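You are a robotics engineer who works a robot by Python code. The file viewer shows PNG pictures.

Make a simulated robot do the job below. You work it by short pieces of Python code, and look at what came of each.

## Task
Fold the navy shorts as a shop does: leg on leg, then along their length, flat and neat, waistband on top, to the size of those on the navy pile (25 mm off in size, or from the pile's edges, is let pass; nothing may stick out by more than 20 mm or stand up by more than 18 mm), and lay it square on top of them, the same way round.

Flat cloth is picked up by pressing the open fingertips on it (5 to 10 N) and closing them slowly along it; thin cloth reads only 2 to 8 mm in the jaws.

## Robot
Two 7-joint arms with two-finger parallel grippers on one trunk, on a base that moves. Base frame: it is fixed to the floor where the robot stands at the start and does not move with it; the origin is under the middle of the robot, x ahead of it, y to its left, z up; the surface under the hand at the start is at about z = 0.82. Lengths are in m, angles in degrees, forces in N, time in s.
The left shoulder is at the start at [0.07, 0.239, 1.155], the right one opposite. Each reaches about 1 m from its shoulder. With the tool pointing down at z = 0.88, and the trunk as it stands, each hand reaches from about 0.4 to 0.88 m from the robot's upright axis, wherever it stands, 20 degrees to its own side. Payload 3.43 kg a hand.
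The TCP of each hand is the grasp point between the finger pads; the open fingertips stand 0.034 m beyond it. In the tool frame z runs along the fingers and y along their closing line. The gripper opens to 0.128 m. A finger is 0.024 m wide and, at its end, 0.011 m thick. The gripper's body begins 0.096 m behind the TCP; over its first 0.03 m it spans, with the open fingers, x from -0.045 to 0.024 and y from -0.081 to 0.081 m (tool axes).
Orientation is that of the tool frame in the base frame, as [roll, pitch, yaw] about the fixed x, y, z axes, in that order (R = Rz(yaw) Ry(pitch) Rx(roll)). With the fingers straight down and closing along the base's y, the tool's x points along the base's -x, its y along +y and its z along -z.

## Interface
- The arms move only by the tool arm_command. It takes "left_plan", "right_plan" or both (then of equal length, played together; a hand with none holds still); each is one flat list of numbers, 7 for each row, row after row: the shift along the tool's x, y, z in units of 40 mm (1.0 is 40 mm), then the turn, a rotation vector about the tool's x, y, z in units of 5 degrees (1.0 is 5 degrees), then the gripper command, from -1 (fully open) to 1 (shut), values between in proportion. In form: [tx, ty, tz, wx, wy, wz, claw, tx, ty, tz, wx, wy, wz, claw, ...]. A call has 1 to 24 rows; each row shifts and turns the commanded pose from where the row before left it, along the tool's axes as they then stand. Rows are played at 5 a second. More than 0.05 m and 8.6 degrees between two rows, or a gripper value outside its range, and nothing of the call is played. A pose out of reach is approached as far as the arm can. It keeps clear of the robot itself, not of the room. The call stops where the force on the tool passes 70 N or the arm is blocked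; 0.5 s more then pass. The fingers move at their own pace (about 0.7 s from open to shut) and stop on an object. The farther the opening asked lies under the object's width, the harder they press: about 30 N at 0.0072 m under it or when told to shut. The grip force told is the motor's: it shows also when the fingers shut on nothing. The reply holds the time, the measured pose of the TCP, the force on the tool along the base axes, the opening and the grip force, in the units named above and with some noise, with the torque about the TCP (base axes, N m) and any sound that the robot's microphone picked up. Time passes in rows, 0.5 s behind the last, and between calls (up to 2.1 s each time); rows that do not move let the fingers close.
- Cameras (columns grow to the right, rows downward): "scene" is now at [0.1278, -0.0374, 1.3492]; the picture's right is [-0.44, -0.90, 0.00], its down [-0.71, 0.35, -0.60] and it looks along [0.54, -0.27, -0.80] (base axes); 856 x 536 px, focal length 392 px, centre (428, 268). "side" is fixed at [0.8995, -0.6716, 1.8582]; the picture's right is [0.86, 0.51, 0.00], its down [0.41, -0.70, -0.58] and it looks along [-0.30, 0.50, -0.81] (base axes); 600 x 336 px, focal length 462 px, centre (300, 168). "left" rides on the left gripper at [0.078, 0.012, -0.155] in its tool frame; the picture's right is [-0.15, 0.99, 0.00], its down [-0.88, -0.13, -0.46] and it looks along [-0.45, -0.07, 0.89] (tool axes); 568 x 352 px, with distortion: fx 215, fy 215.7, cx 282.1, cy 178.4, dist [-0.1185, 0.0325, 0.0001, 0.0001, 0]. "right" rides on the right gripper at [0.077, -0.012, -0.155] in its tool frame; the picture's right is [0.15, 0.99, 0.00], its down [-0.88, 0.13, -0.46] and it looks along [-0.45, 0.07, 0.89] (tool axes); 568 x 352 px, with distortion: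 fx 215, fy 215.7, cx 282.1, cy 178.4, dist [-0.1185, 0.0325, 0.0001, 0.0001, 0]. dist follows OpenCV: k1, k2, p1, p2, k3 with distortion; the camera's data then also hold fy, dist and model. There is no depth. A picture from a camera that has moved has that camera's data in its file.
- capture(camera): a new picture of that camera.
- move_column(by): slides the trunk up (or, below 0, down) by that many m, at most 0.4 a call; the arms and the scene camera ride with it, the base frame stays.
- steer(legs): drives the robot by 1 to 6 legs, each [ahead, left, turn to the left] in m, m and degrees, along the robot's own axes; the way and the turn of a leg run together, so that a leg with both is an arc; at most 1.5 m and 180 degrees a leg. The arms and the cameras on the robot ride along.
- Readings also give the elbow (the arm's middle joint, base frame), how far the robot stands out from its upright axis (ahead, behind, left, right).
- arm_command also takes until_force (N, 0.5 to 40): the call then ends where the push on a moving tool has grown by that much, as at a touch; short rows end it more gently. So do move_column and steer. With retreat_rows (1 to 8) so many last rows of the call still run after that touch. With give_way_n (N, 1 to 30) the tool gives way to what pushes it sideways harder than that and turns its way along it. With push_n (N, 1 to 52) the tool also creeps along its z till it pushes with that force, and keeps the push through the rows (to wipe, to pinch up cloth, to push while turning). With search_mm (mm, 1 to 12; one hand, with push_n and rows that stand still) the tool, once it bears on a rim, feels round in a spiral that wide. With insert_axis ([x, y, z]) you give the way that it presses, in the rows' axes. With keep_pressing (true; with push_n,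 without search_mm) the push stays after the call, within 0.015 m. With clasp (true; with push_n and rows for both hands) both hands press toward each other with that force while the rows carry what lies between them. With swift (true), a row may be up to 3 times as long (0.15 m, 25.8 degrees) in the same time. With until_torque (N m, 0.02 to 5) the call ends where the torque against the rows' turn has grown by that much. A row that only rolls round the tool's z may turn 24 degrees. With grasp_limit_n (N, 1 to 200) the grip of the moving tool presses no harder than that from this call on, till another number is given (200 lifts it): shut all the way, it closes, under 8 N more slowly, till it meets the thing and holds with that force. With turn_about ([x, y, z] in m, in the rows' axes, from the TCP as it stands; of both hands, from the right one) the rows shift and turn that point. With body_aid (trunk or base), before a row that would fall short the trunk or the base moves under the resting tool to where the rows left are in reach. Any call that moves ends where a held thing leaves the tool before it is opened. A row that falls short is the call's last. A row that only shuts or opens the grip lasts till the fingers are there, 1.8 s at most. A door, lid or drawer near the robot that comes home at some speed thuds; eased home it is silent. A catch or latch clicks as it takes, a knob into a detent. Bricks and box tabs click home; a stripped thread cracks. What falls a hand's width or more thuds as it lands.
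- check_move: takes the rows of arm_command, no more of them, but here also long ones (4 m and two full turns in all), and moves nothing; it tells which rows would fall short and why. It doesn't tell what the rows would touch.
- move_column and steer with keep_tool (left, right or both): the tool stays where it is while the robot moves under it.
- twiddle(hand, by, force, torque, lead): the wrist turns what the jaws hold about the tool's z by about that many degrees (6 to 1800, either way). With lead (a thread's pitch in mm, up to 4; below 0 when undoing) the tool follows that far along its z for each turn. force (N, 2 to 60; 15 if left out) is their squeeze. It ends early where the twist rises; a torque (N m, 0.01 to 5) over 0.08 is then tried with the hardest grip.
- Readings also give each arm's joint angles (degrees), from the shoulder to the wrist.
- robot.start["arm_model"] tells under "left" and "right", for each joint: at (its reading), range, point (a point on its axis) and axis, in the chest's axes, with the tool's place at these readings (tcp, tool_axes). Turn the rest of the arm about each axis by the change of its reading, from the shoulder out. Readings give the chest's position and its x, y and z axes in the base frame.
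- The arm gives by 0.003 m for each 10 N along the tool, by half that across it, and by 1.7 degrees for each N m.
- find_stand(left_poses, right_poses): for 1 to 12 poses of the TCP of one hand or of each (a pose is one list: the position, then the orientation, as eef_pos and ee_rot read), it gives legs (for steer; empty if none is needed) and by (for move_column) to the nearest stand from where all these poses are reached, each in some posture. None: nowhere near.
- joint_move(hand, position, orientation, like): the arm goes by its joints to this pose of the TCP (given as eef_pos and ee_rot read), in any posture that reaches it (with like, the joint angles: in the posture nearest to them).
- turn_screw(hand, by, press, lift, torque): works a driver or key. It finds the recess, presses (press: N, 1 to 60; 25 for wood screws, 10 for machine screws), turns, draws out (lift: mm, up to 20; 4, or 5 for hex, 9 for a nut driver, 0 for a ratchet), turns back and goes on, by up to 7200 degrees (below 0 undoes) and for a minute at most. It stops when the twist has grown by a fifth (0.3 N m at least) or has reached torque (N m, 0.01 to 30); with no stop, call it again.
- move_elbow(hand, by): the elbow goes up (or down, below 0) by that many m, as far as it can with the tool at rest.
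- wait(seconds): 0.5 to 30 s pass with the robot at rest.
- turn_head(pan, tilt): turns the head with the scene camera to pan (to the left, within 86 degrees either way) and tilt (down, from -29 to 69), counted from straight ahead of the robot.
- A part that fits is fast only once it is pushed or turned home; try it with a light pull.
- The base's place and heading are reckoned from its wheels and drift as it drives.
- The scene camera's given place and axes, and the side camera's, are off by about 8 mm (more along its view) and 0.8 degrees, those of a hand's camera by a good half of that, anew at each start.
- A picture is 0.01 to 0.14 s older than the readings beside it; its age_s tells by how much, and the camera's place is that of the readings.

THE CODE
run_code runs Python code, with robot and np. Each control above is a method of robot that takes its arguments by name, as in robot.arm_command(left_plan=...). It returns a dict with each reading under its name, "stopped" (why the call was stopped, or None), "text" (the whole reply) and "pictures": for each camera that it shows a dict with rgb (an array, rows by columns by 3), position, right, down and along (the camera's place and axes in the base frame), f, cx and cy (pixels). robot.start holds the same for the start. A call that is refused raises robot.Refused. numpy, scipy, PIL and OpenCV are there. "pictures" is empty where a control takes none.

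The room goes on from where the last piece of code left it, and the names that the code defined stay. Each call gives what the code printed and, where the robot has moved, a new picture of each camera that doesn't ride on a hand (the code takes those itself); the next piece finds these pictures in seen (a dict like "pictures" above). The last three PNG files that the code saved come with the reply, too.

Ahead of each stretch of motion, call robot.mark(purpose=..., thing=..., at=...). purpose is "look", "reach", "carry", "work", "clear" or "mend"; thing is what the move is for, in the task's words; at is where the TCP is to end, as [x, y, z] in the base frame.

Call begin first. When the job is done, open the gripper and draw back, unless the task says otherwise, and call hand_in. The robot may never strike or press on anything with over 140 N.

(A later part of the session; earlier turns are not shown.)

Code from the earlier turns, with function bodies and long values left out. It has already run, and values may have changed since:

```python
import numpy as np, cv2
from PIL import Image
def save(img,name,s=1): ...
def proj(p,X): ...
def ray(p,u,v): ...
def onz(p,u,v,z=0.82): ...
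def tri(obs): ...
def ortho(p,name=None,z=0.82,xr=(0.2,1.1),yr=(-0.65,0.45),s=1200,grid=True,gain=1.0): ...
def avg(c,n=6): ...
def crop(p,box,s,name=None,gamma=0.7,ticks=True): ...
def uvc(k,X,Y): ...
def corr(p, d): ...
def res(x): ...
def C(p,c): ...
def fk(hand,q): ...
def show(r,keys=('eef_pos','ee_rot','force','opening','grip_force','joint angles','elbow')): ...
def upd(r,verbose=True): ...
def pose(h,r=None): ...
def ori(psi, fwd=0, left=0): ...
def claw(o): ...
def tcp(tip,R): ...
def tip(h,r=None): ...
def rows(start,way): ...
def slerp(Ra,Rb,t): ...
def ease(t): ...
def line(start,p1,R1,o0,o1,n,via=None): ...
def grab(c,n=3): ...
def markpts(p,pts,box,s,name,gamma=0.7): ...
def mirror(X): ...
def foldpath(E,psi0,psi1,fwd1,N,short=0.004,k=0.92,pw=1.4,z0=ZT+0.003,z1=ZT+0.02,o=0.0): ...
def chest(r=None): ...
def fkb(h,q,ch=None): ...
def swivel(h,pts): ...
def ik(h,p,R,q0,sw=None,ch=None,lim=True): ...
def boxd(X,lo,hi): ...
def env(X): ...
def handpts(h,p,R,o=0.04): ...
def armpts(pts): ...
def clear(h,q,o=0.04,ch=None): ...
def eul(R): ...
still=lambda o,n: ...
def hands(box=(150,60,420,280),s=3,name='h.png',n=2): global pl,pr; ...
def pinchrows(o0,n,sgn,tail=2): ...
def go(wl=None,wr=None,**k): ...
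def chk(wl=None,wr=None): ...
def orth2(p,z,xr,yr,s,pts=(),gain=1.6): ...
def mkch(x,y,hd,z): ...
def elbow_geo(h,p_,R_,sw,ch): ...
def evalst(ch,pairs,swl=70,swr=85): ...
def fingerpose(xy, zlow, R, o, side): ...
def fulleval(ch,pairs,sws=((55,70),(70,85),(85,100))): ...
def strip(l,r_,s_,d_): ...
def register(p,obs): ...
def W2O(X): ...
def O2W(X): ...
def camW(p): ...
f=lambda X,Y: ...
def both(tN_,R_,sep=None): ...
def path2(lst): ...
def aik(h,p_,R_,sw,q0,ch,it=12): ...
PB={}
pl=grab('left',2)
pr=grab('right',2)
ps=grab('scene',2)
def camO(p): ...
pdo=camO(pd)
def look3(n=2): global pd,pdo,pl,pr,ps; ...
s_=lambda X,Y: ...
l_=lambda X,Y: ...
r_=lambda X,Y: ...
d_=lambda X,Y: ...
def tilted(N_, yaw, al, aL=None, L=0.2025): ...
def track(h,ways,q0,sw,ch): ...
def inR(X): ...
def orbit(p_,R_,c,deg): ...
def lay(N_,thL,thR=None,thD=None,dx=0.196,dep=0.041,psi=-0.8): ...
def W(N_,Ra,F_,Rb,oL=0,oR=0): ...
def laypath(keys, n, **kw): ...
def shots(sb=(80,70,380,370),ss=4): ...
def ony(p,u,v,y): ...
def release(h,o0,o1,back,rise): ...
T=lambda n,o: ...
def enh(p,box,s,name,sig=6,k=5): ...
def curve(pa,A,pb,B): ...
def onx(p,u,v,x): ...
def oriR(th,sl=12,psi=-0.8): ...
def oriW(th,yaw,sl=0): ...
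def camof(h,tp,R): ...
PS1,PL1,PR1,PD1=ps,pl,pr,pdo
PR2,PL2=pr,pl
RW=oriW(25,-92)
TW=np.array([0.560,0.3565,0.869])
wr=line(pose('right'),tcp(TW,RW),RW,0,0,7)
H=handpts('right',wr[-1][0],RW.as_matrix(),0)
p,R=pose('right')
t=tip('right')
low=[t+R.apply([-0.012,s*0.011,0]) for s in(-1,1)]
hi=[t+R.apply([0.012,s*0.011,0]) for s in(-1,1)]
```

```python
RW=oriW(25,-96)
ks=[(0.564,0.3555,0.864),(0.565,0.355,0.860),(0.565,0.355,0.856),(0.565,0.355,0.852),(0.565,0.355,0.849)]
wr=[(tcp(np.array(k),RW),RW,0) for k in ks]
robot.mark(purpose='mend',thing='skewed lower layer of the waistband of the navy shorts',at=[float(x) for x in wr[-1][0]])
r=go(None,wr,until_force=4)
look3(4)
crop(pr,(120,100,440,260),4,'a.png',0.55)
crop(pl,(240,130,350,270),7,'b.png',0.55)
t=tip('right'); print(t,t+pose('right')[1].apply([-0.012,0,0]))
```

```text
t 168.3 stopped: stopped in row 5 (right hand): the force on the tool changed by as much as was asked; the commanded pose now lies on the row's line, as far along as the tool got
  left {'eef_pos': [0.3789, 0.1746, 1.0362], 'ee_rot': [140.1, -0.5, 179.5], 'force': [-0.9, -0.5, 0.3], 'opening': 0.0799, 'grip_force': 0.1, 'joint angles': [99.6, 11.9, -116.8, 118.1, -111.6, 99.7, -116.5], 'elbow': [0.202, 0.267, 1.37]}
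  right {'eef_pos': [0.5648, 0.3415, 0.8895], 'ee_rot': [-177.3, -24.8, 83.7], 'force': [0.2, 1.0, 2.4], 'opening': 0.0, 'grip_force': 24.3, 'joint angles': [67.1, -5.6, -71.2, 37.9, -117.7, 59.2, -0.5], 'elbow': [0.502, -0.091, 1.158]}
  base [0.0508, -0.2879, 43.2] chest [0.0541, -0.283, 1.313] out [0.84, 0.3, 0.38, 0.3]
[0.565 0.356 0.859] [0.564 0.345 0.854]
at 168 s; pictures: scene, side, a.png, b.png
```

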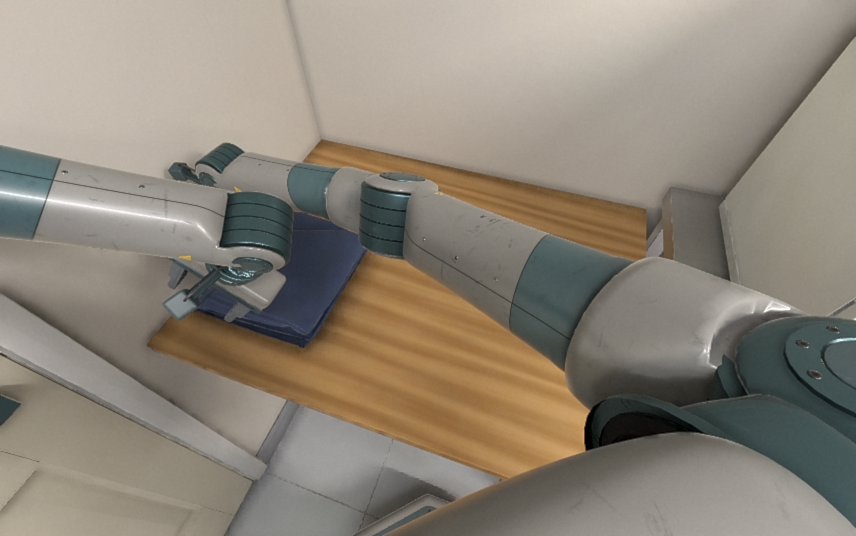

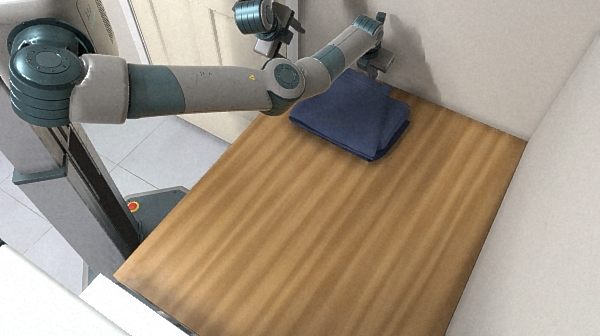

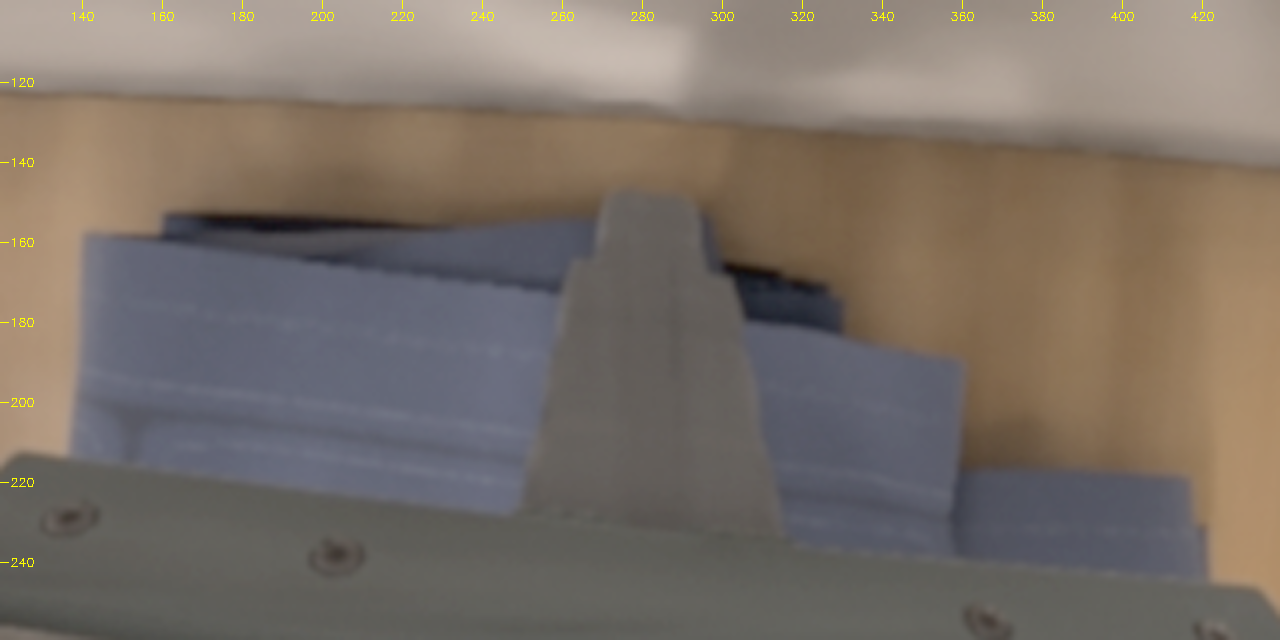

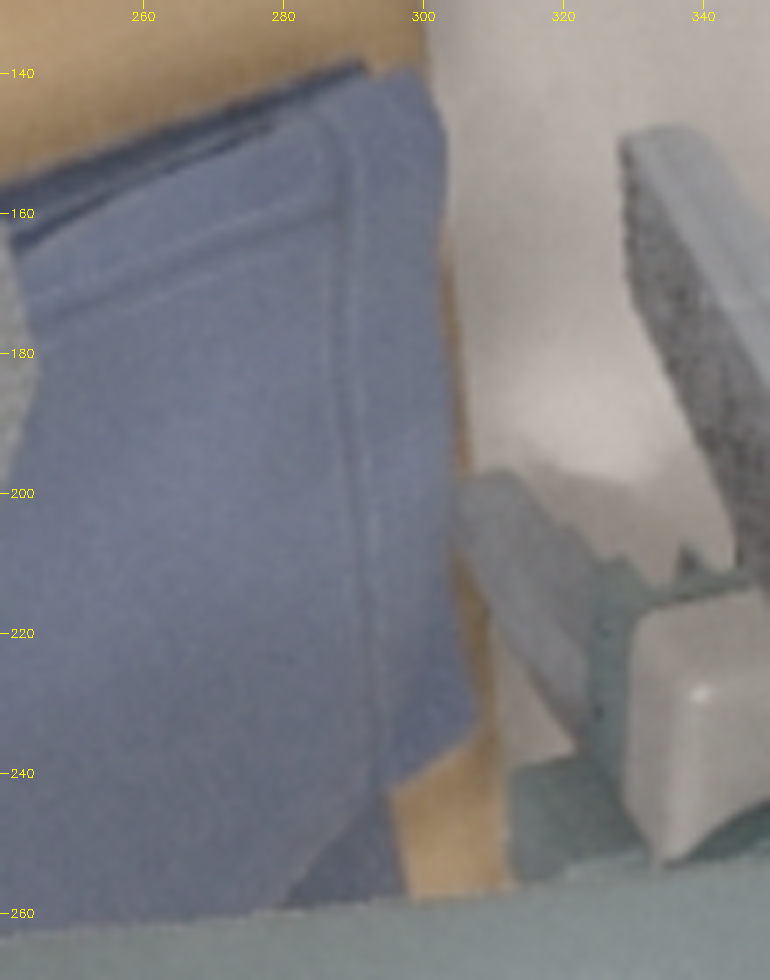

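```python
p,R=pose('right')
wr=[(p,R,0)]*2+[(p+np.array([0.018,-0.011,0])*(i/7),R,0) for i in range(1,8)]
robot.mark(purpose='mend',thing='skewed lower layer of the waistband of the navy shorts',at=[float(x) for x in wr[-1][0]])
r=go(None,wr,push_n=4)
look3(4)
crop(pr,(100,100,440,260),4,'a.png',0.55)
crop(pl,(140,130,350,270),5,'b.png',0.55)
crop(pdo,(275,25,425,175),7,'c.png',0.5)
t=tip('right'); print(t,t+pose('right')[1].apply([-0.012,0,0]))
```

```text
t 170.5 stopped: None
  left {'eef_pos': [0.3783, 0.1747, 1.0365], 'ee_rot': [140.1, -0.5, 179.5], 'force': [-1.0, -0.7, 0.3], 'opening': 0.0799, 'grip_force': 0.0, 'joint angles': [99.6, 11.9, -116.8, 118.0, -111.6, 99.7, -116.5], 'elbow': [0.202, 0.267, 1.37]}
  right {'eef_pos': [0.5791, 0.3344, 0.8901], 'ee_rot': [-176.8, -25.4, 83.4], 'force': [-3.8, 5.9, 7.6], 'opening': 0.0, 'grip_force': 23.8, 'joint angles': [66.8, -3.9, -70.6, 38.7, -116.7, 58.7, -1.9], 'elbow': [0.512, -0.099, 1.156]}
  base [0.0507, -0.2879, 43.2] chest [0.053, -0.2831, 1.3131] out [0.84, 0.3, 0.38, 0.3]
[0.579 0.349 0.859] [0.578 0.338 0.854]
at 171 s; pictures: scene, side, a.png, b.png, c.png
```

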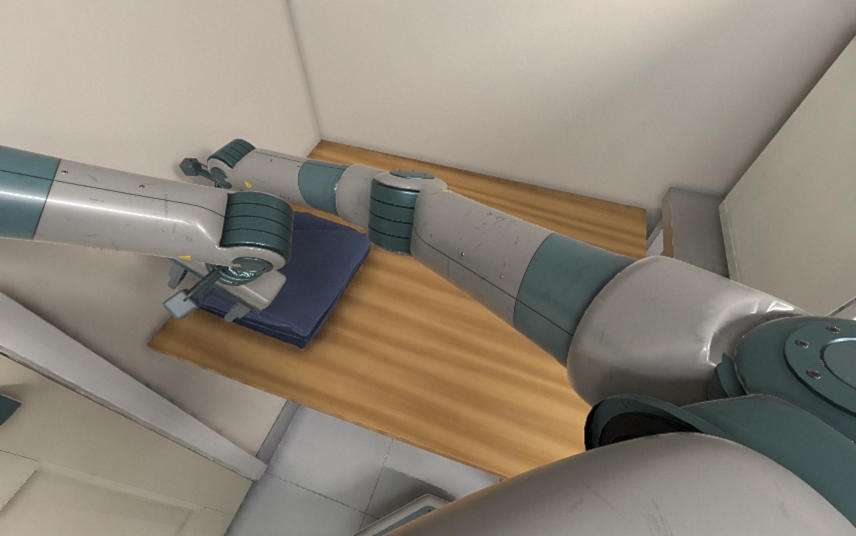

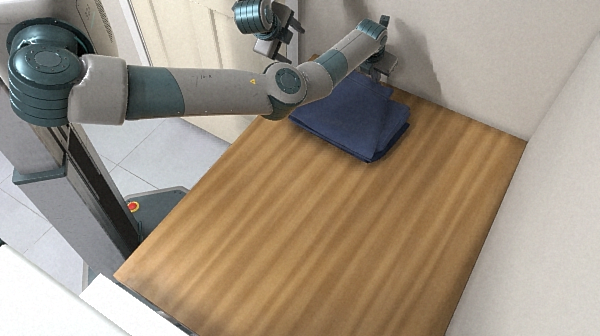

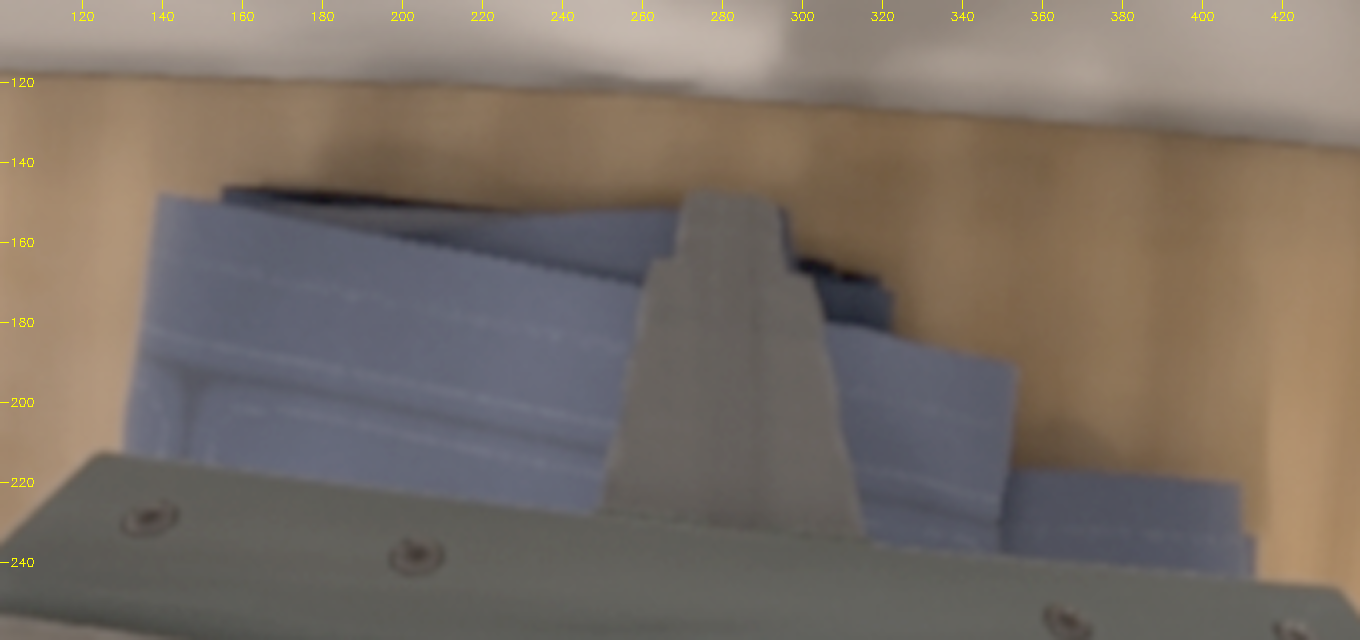

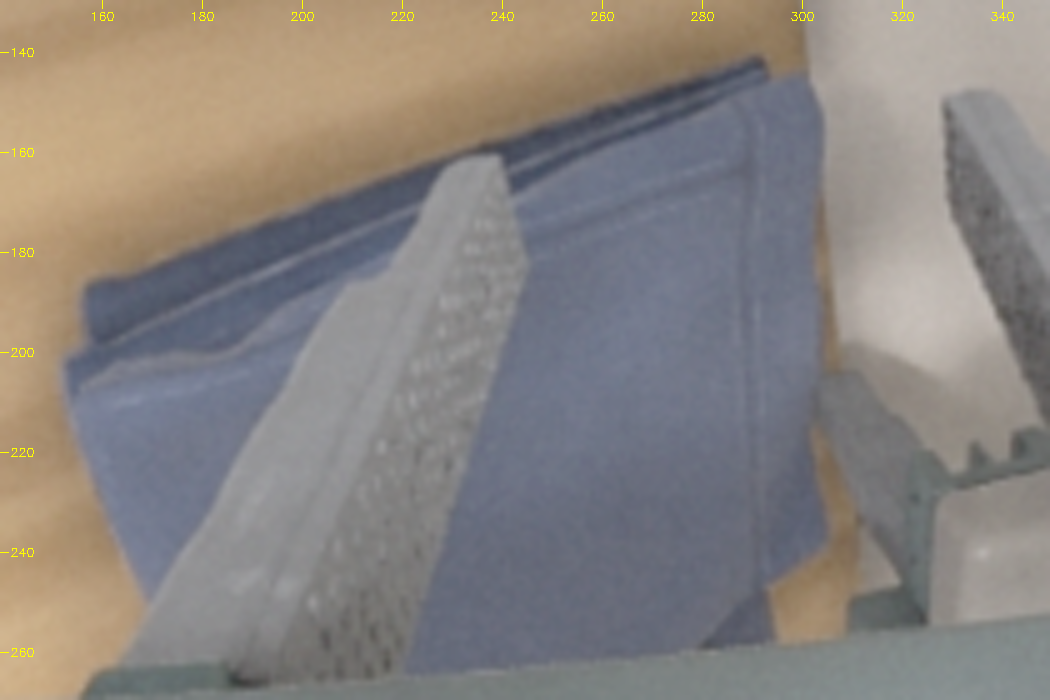

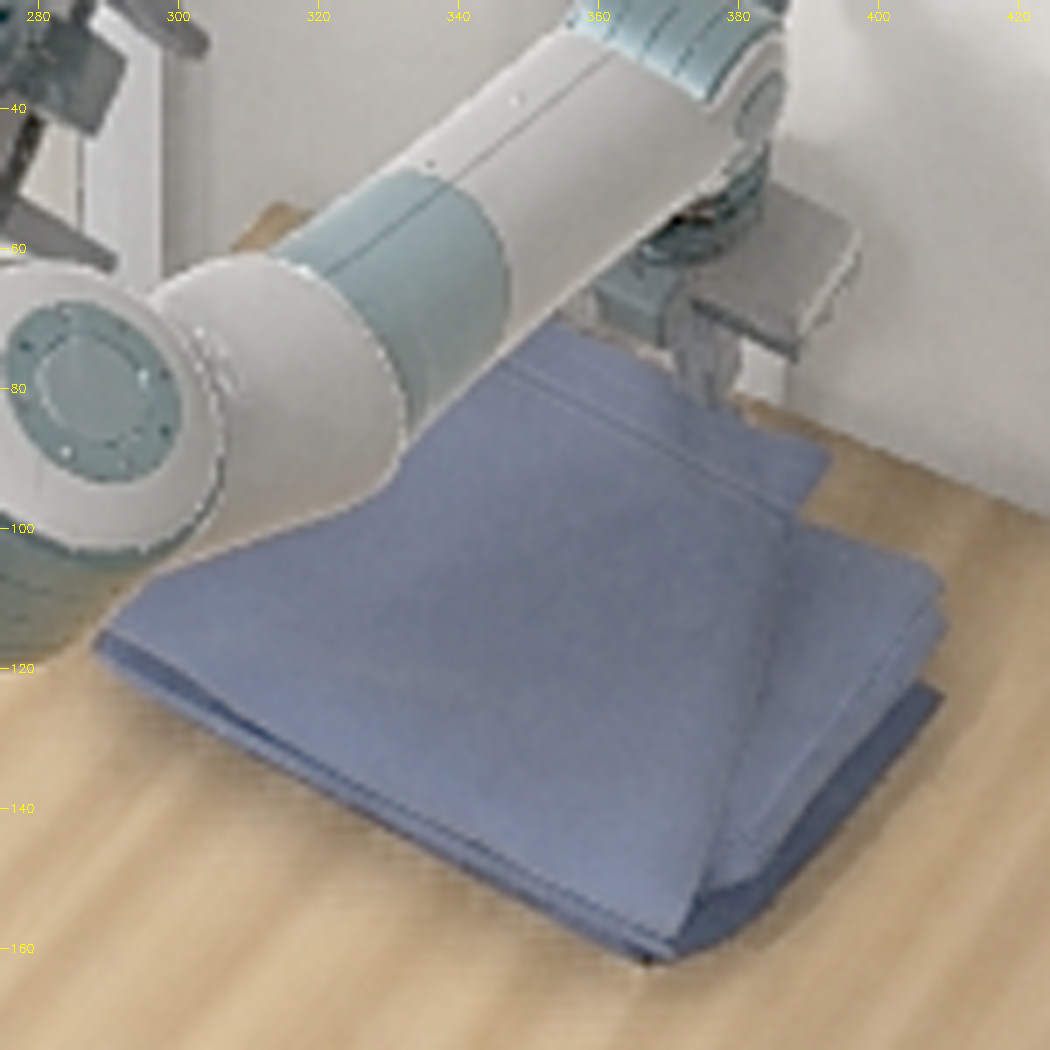

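```python
print(pr['position'])
for nm,(u,v),z in [('top edge L',(258,170),0.86),('top edge R',(307,180),0.86),('top corner',(354,191),0.868),('near corner',(139,148),0.86),('seam cross',(146.5,192),0.869),('flap L',(268,151.5),0.845),('flap R',(296,152),0.84),('flap R2',(299,166),0.845),('pile top corner',(322.5,173),0.845),('pile low corner',(319,169.5),0.83),('pile low near',(155,146),0.83),('hem1',(409,220.5),0.858),('hem2',(413,234),0.852)]:
    print(nm,np.round(onz(pr,u,v,z),4))
look3(6)
print('before: pile low near', 'fold low', onz(PS1,301.5,347.5,0.829),'fold top',onz(PS1,307,340.5,0.847),'shorts',onz(PS1,305.5,336,0.865))
crop(ps,(260,200,400,370),6,'a.png',0.5)
im=np.hstack([orth2(PD1,0.855,(0.38,0.78),(0.03,0.41),2000,list(PB.values())),orth2(pdo,0.855,(0.38,0.78),(0.03,0.41),2000,list(PB.values()))])
Image.fromarray(im).save('b.png')
Image.fromarray(orth2(pr,0.853,(0.40,0.73),(0.26,0.41),4000,list(PB.values()),gain=2.0)).save('c.png')
```

```text
[0.58  0.337 1.066]
top edge L [0.558 0.338 0.86 ]
top edge R [0.605 0.33  0.86 ]
top corner [0.649 0.322 0.868]
near corner [0.437 0.356 0.86 ]
seam cross [0.452 0.314 0.869]
flap L [0.566 0.358 0.845]
flap R [0.595 0.359 0.84 ]
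flap R2 [0.598 0.344 0.845]
pile top corner [0.623 0.338 0.845]
pile low corner [0.622 0.342 0.83 ]
pile low near [0.436 0.362 0.83 ]
hem1 [0.713 0.293 0.858]
hem2 [0.722 0.277 0.852]
before: pile low near fold low [0.415 0.098 0.829] fold top [0.425 0.086 0.847] shorts [0.426 0.085 0.865]
at 171 s; pictures: a.png, b.png, c.png
```

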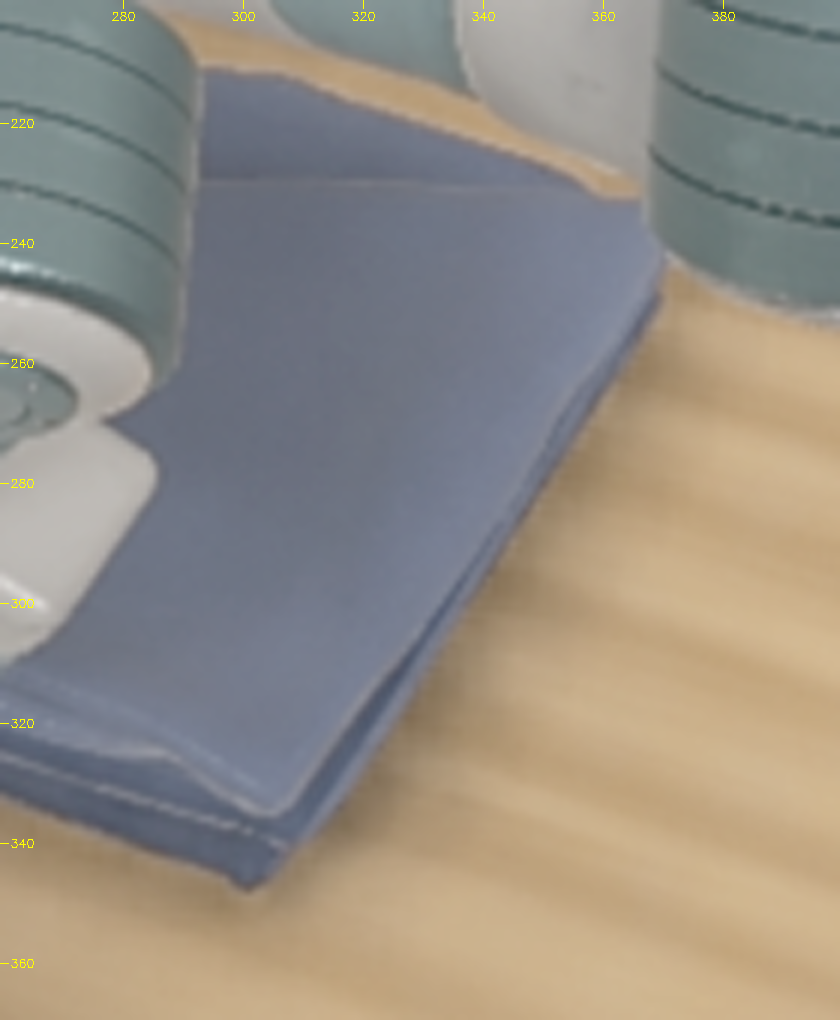

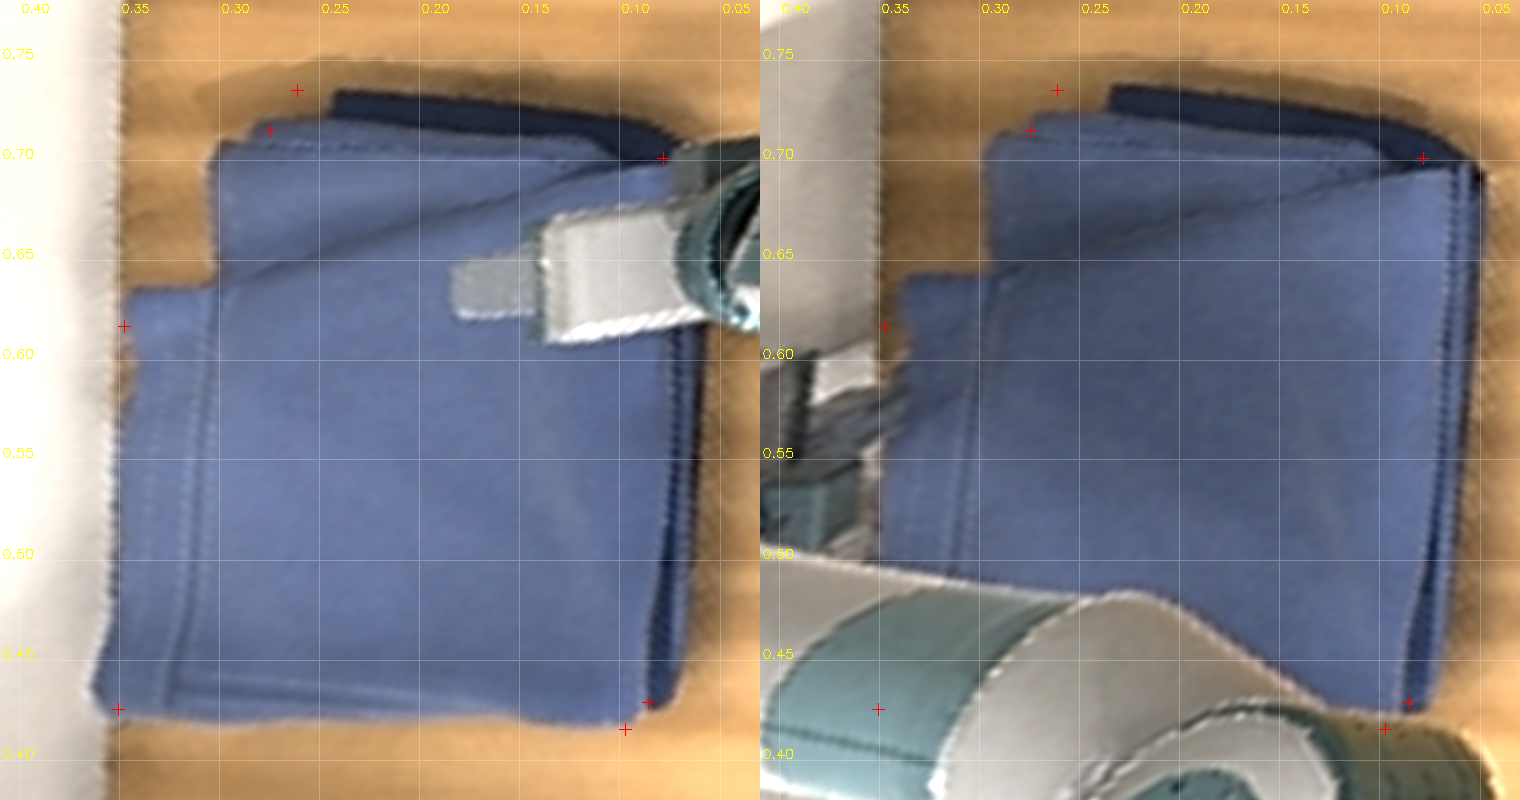

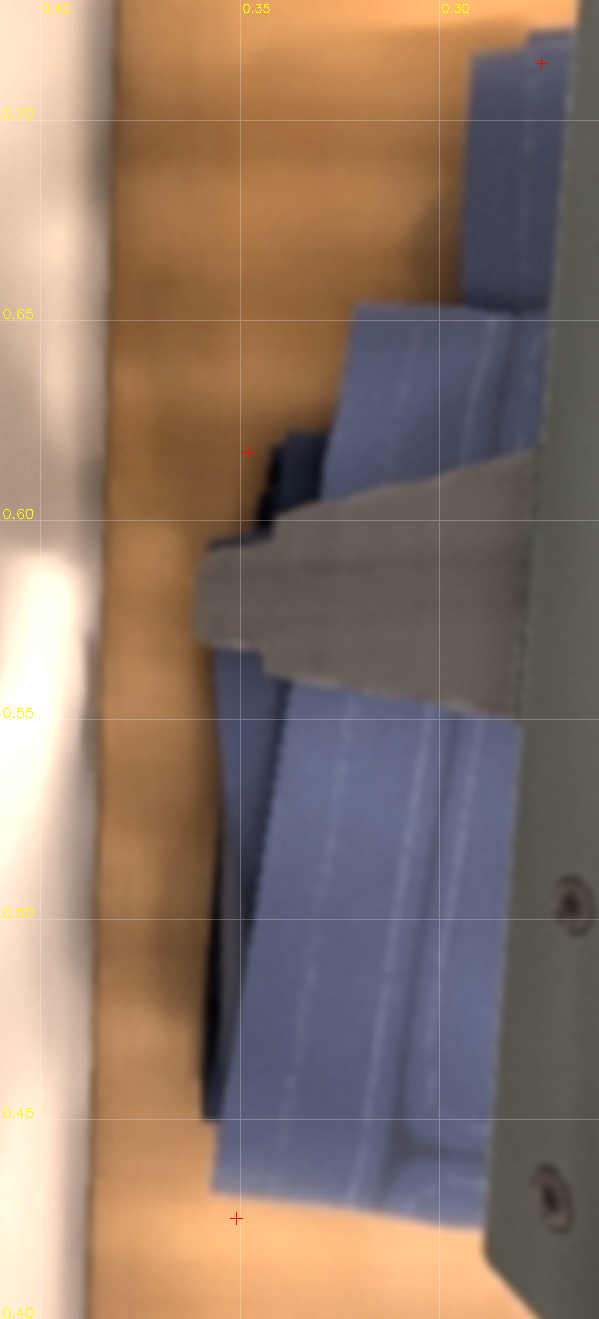

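```python
PR3,PL3,PD3,PS3=pr,pl,pdo,ps
p,R=pose('right')
up=np.array([-0.002,0.002,0.0012])
wr=[(p+up,R,0)]*3+[(p+up+np.array([0.015,-0.012,0])*(i/9),R,0) for i in range(1,10)]
robot.mark(purpose='mend',thing='skewed lower layer of the waistband of the navy shorts',at=[float(x) for x in wr[-1][0]])
r=go(None,wr,push_n=1.2)
look3(4)
crop(pr,(100,100,440,260),4,'a.png',0.55)
crop(pl,(140,130,350,270),5,'b.png',0.55)
im=np.hstack([orth2(PD3,0.855,(0.38,0.78),(0.03,0.41),2000,list(PB.values())),orth2(pdo,0.855,(0.38,0.78),(0.03,0.41),2000,list(PB.values()))])
Image.fromarray(im).save('c.png')
t=tip('right'); print(t,t+pose('right')[1].apply([-0.012,0,0]))
```

```text
t 173.3 stopped: None
  left {'eef_pos': [0.3787, 0.1744, 1.0366], 'ee_rot': [140.0, -0.5, 179.5], 'force': [-1.2, -0.6, 0.1], 'opening': 0.0799, 'grip_force': 0.1, 'joint angles': [99.6, 11.9, -116.8, 118.1, -111.6, 99.7, -116.5], 'elbow': [0.202, 0.267, 1.37]}
  right {'eef_pos': [0.5939, 0.3213, 0.8909], 'ee_rot': [-176.9, -25.0, 83.3], 'force': [-2.0, 1.7, 4.6], 'opening': 0.0, 'grip_force': 23.4, 'joint angles': [66.7, -1.5, -70.7, 41.2, -116.5, 59.6, -1.7], 'elbow': [0.525, -0.111, 1.155]}
  base [0.0508, -0.2879, 43.2] chest [0.0536, -0.2834, 1.3131] out [0.85, 0.3, 0.38, 0.3]
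[0.594 0.336 0.86 ] [0.592 0.325 0.855]
at 173 s; pictures: scene, side, a.png, b.png, c.png
```

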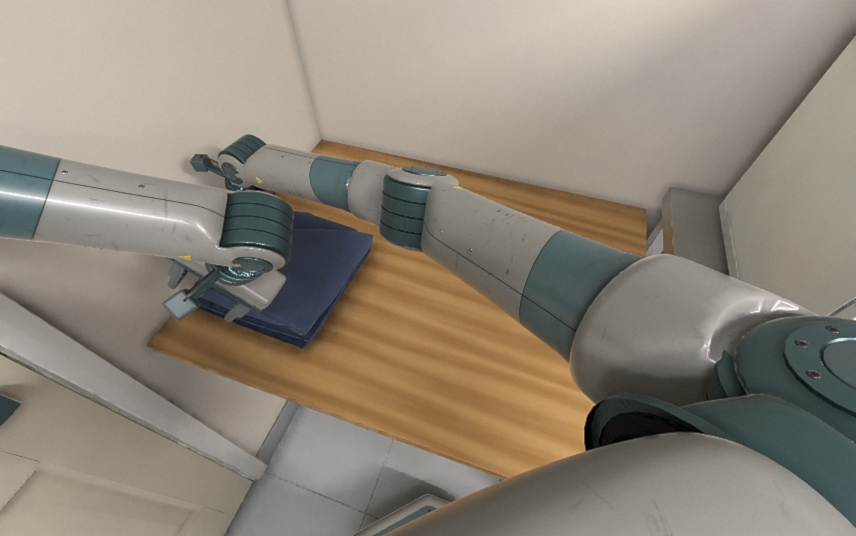

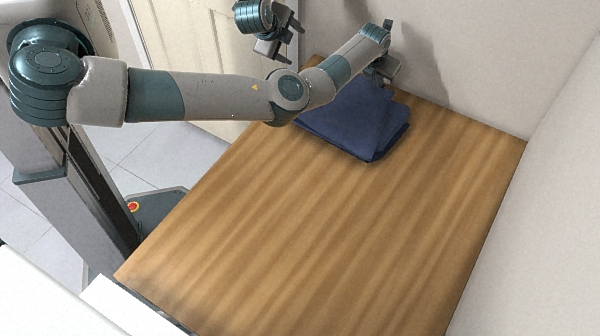

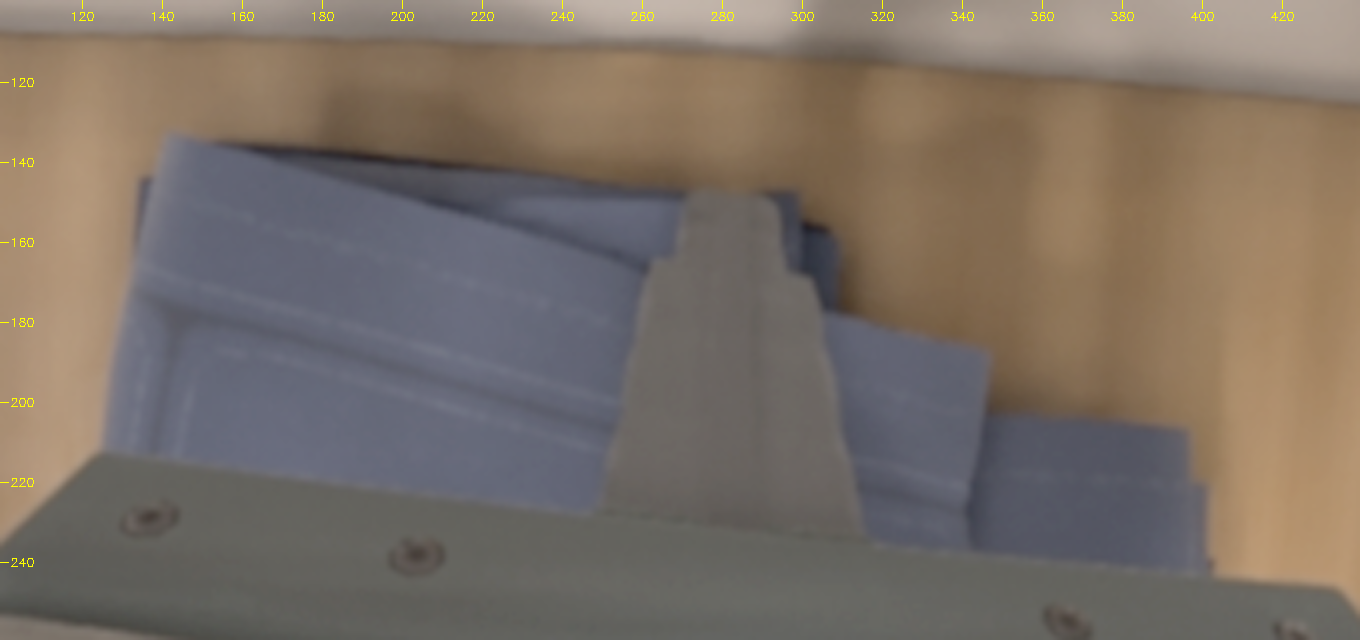

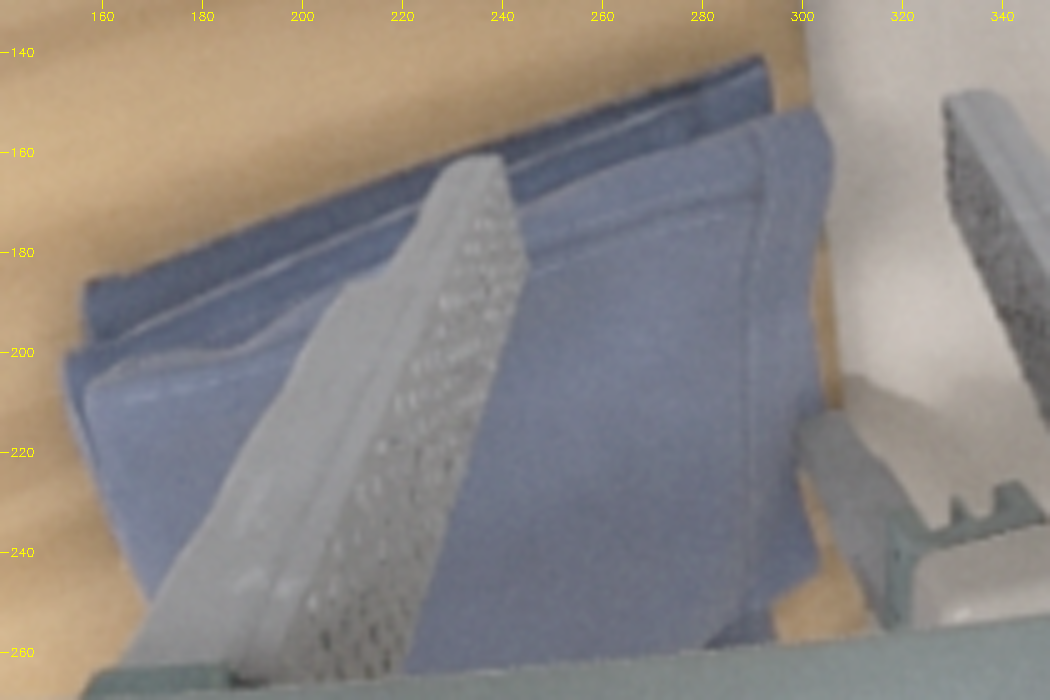

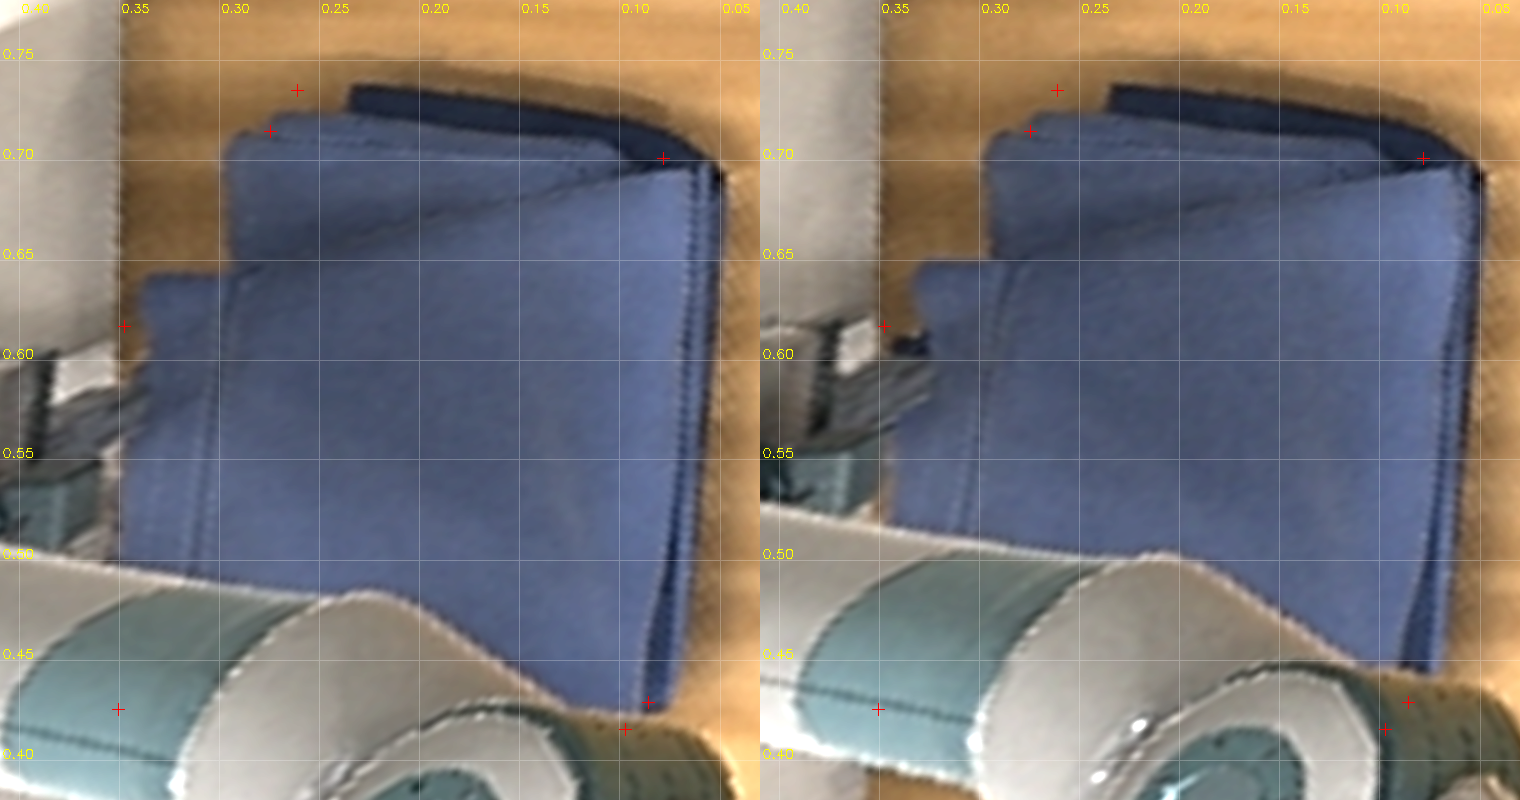

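```python
for nm,(u,v),z in [('top edge L',(258,165),0.86),('top edge R',(307,177),0.86),('top corner',(347,187.5),0.868),('near corner',(142,132.5),0.86),('seam cross',(144.5,178),0.869),('flap L',(268,148),0.85),('flap R',(299,148),0.85),('flap R2',(300,165),0.85),('pile top corner',(309,160),0.845),('pile top near',(134,144),0.845),('hem1',(396.5,206.5),0.858),('hem2',(401,221),0.852)]:
    print(nm,np.round(onz(pr,u,v,z),4))
T('near corner',[(pr,142,132.5),(pl,302.5,151)])
T('seam cross',[(pr,144.5,178),(pl,291,167)])
T('top corner',[(pr,347,187.5),(pl,303,243.5)])
Image.fromarray(orth2(pr,0.853,(0.40,0.73),(0.26,0.41),4000,list(PB.values()),gain=2.0)).save('a.png')
look3(6)
crop(ps,(260,200,400,370),6,'b.png',0.5)
enh(pl,(140,130,330,270),6,'c.png',sig=8,k=6)
```

```text
top edge L [0.573 0.33  0.86 ]
top edge R [0.62 0.32 0.86]
top corner [0.657 0.312 0.868]
near corner [0.454 0.359 0.86 ]
seam cross [0.464 0.314 0.869]
flap L [0.581 0.348 0.85 ]
flap R [0.612 0.349 0.85 ]
flap R2 [0.614 0.332 0.85 ]
pile top corner [0.624 0.337 0.845]
pile top near [0.435 0.349 0.845]
hem1 [0.713 0.293 0.858]
hem2 [0.723 0.277 0.852]
near corner [0.45  0.361 0.855] [array([-0.7, -0.8]), array([-0.4,  0.3])]
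seam cross [0.463 0.315 0.868] [array([-0.6, -0.8]), array([-0.3,  0.4])]
top corner [0.655 0.313 0.872] [array([-1.6, -1.7]), array([-0.2,  0.9])]
at 173 s; pictures: a.png, b.png, c.png
```

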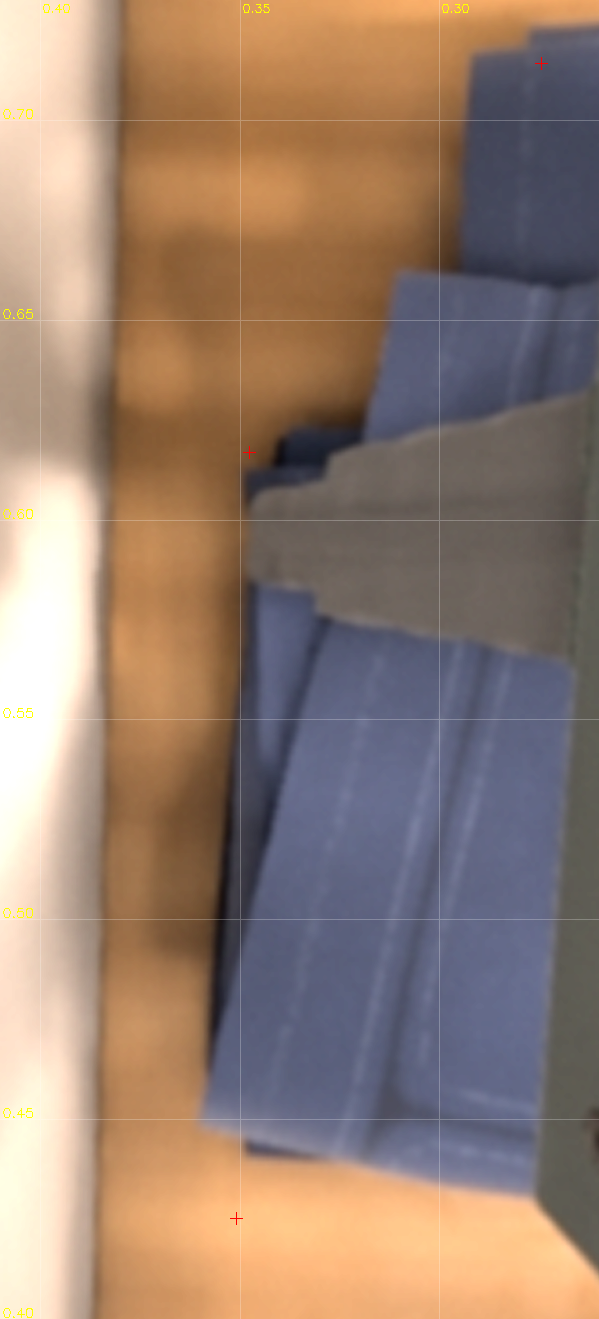

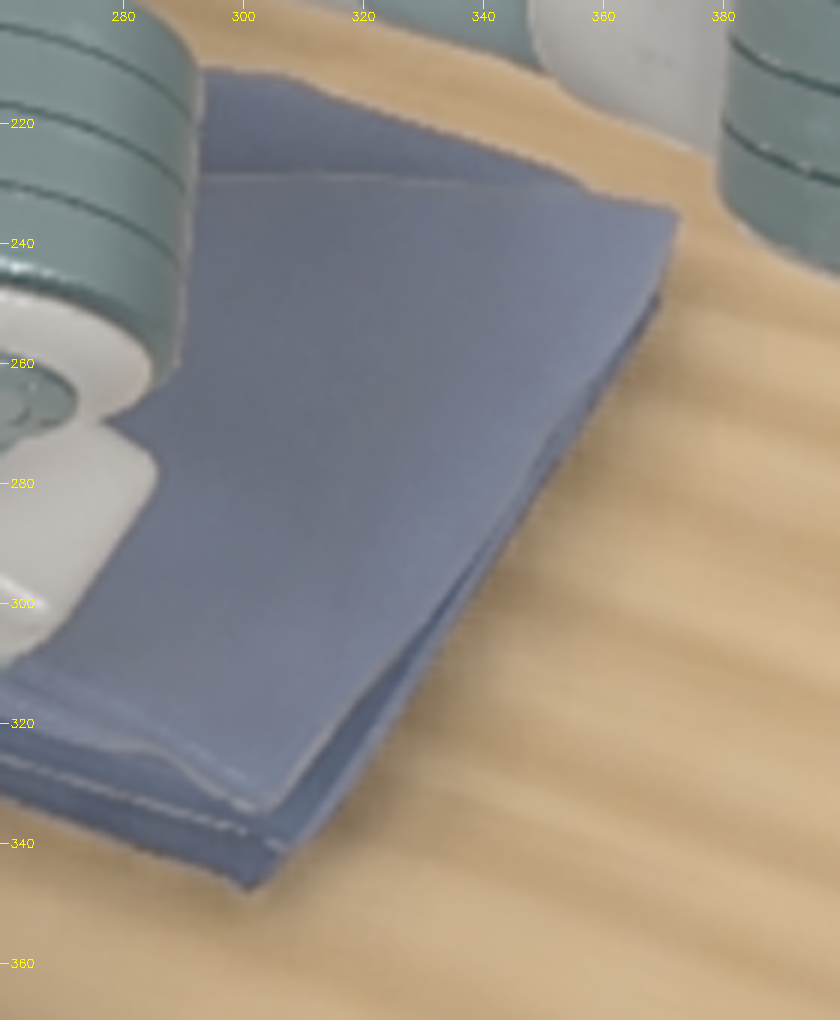

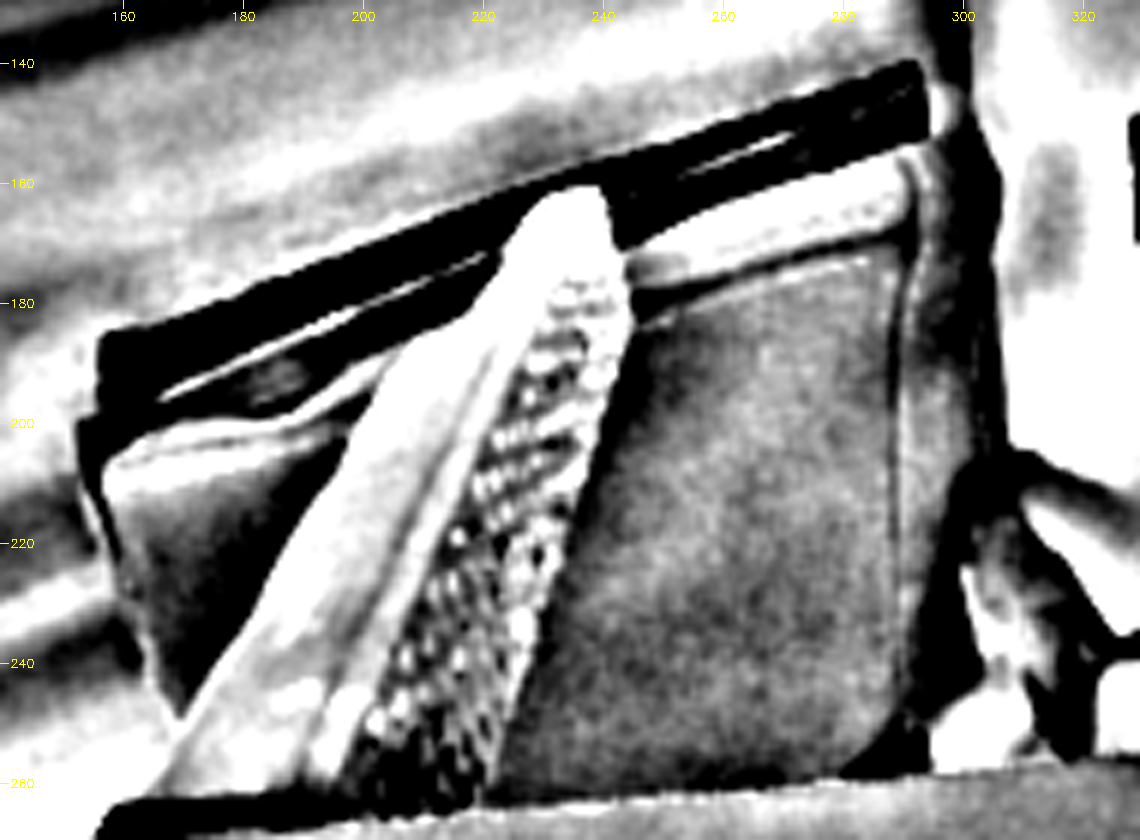

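```python
p,R=pose('right')
wr=[(p+np.array([0.008,-0.006,0])*(i/5),R,0) for i in range(1,6)]
robot.mark(purpose='mend',thing='skewed lower layer of the waistband of the navy shorts',at=[float(x) for x in wr[-1][0]])
r=go(None,wr,push_n=1.2)
p,R=pose('right'); t=tip('right')
TW=np.array([0.662,0.312,0.890])
ks=[t+[-0.001,0.003,0.008],t+[0.002,0.005,0.022],t+[0.018,-0.002,0.032],t+[0.04,-0.011,0.034],TW+[-0.005,0.002,0.002],TW]
wr=[(tcp(k,RW),RW,0) for k in ks]
robot.mark(purpose='mend',thing='upper waistband corner of the navy shorts',at=[float(x) for x in wr[-1][0]])
r=go(None,wr)
look3(5)
crop(pr,(60,100,400,260),4,'a.png',0.55)
crop(pl,(140,130,350,270),5,'b.png',0.55)
Image.fromarray(orth2(pr,0.858,(0.40,0.75),(0.24,0.41),3600,list(PB.values()),gain=2.0)).save('c.png')
t=tip('right'); print(t,t+pose('right')[1].apply([-0.012,0,0]))
```

```text
t 174.8 stopped: None
  left {'eef_pos': [0.3788, 0.1743, 1.0366], 'ee_rot': [140.0, -0.5, 179.5], 'force': [-1.3, -0.6, 0.3], 'opening': 0.0799, 'grip_force': 0.3, 'joint angles': [99.6, 11.9, -116.8, 118.1, -111.6, 99.7, -116.5], 'elbow': [0.202, 0.267, 1.37]}
  right {'eef_pos': [0.602, 0.3148, 0.891], 'ee_rot': [-176.9, -24.9, 83.3], 'force': [-1.9, 1.8, 3.9], 'opening': 0.0, 'grip_force': 23.9, 'joint angles': [66.7, -0.3, -70.6, 42.2, -116.2, 59.9, -2.0], 'elbow': [0.532, -0.117, 1.154]}
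  base [0.0508, -0.288, 43.2] chest [0.0538, -0.2834, 1.3131] out [0.85, 0.3, 0.38, 0.31]
t 176.4 stopped: None
  left {'eef_pos': [0.3792, 0.1743, 1.0366], 'ee_rot': [140.0, -0.5, 179.5], 'force': [-1.3, -1.4, 0.2], 'opening': 0.0799, 'grip_force': 0.0, 'joint angles': [99.7, 11.9, -116.8, 118.2, -111.6, 99.8, -116.4], 'elbow': [0.202, 0.267, 1.37]}
  right {'eef_pos': [0.6645, 0.2971, 0.9194], 'ee_rot': [-177.3, -24.9, 83.5], 'force': [0.7, -0.4, 0.3], 'opening': 0.0, 'grip_force': 23.4, 'joint angles': [69.8, 2.2, -68.5, 37.8, -112.0, 61.6, -9.9], 'elbow': [0.552, -0.125, 1.176]}
  base [0.0508, -0.2879, 43.2] chest [0.0547, -0.2832, 1.3131] out [0.88, 0.3, 0.38, 0.31]
[0.665 0.311 0.889] [0.663 0.301 0.884]
at 176 s; pictures: scene, side, a.png, b.png, c.png
```

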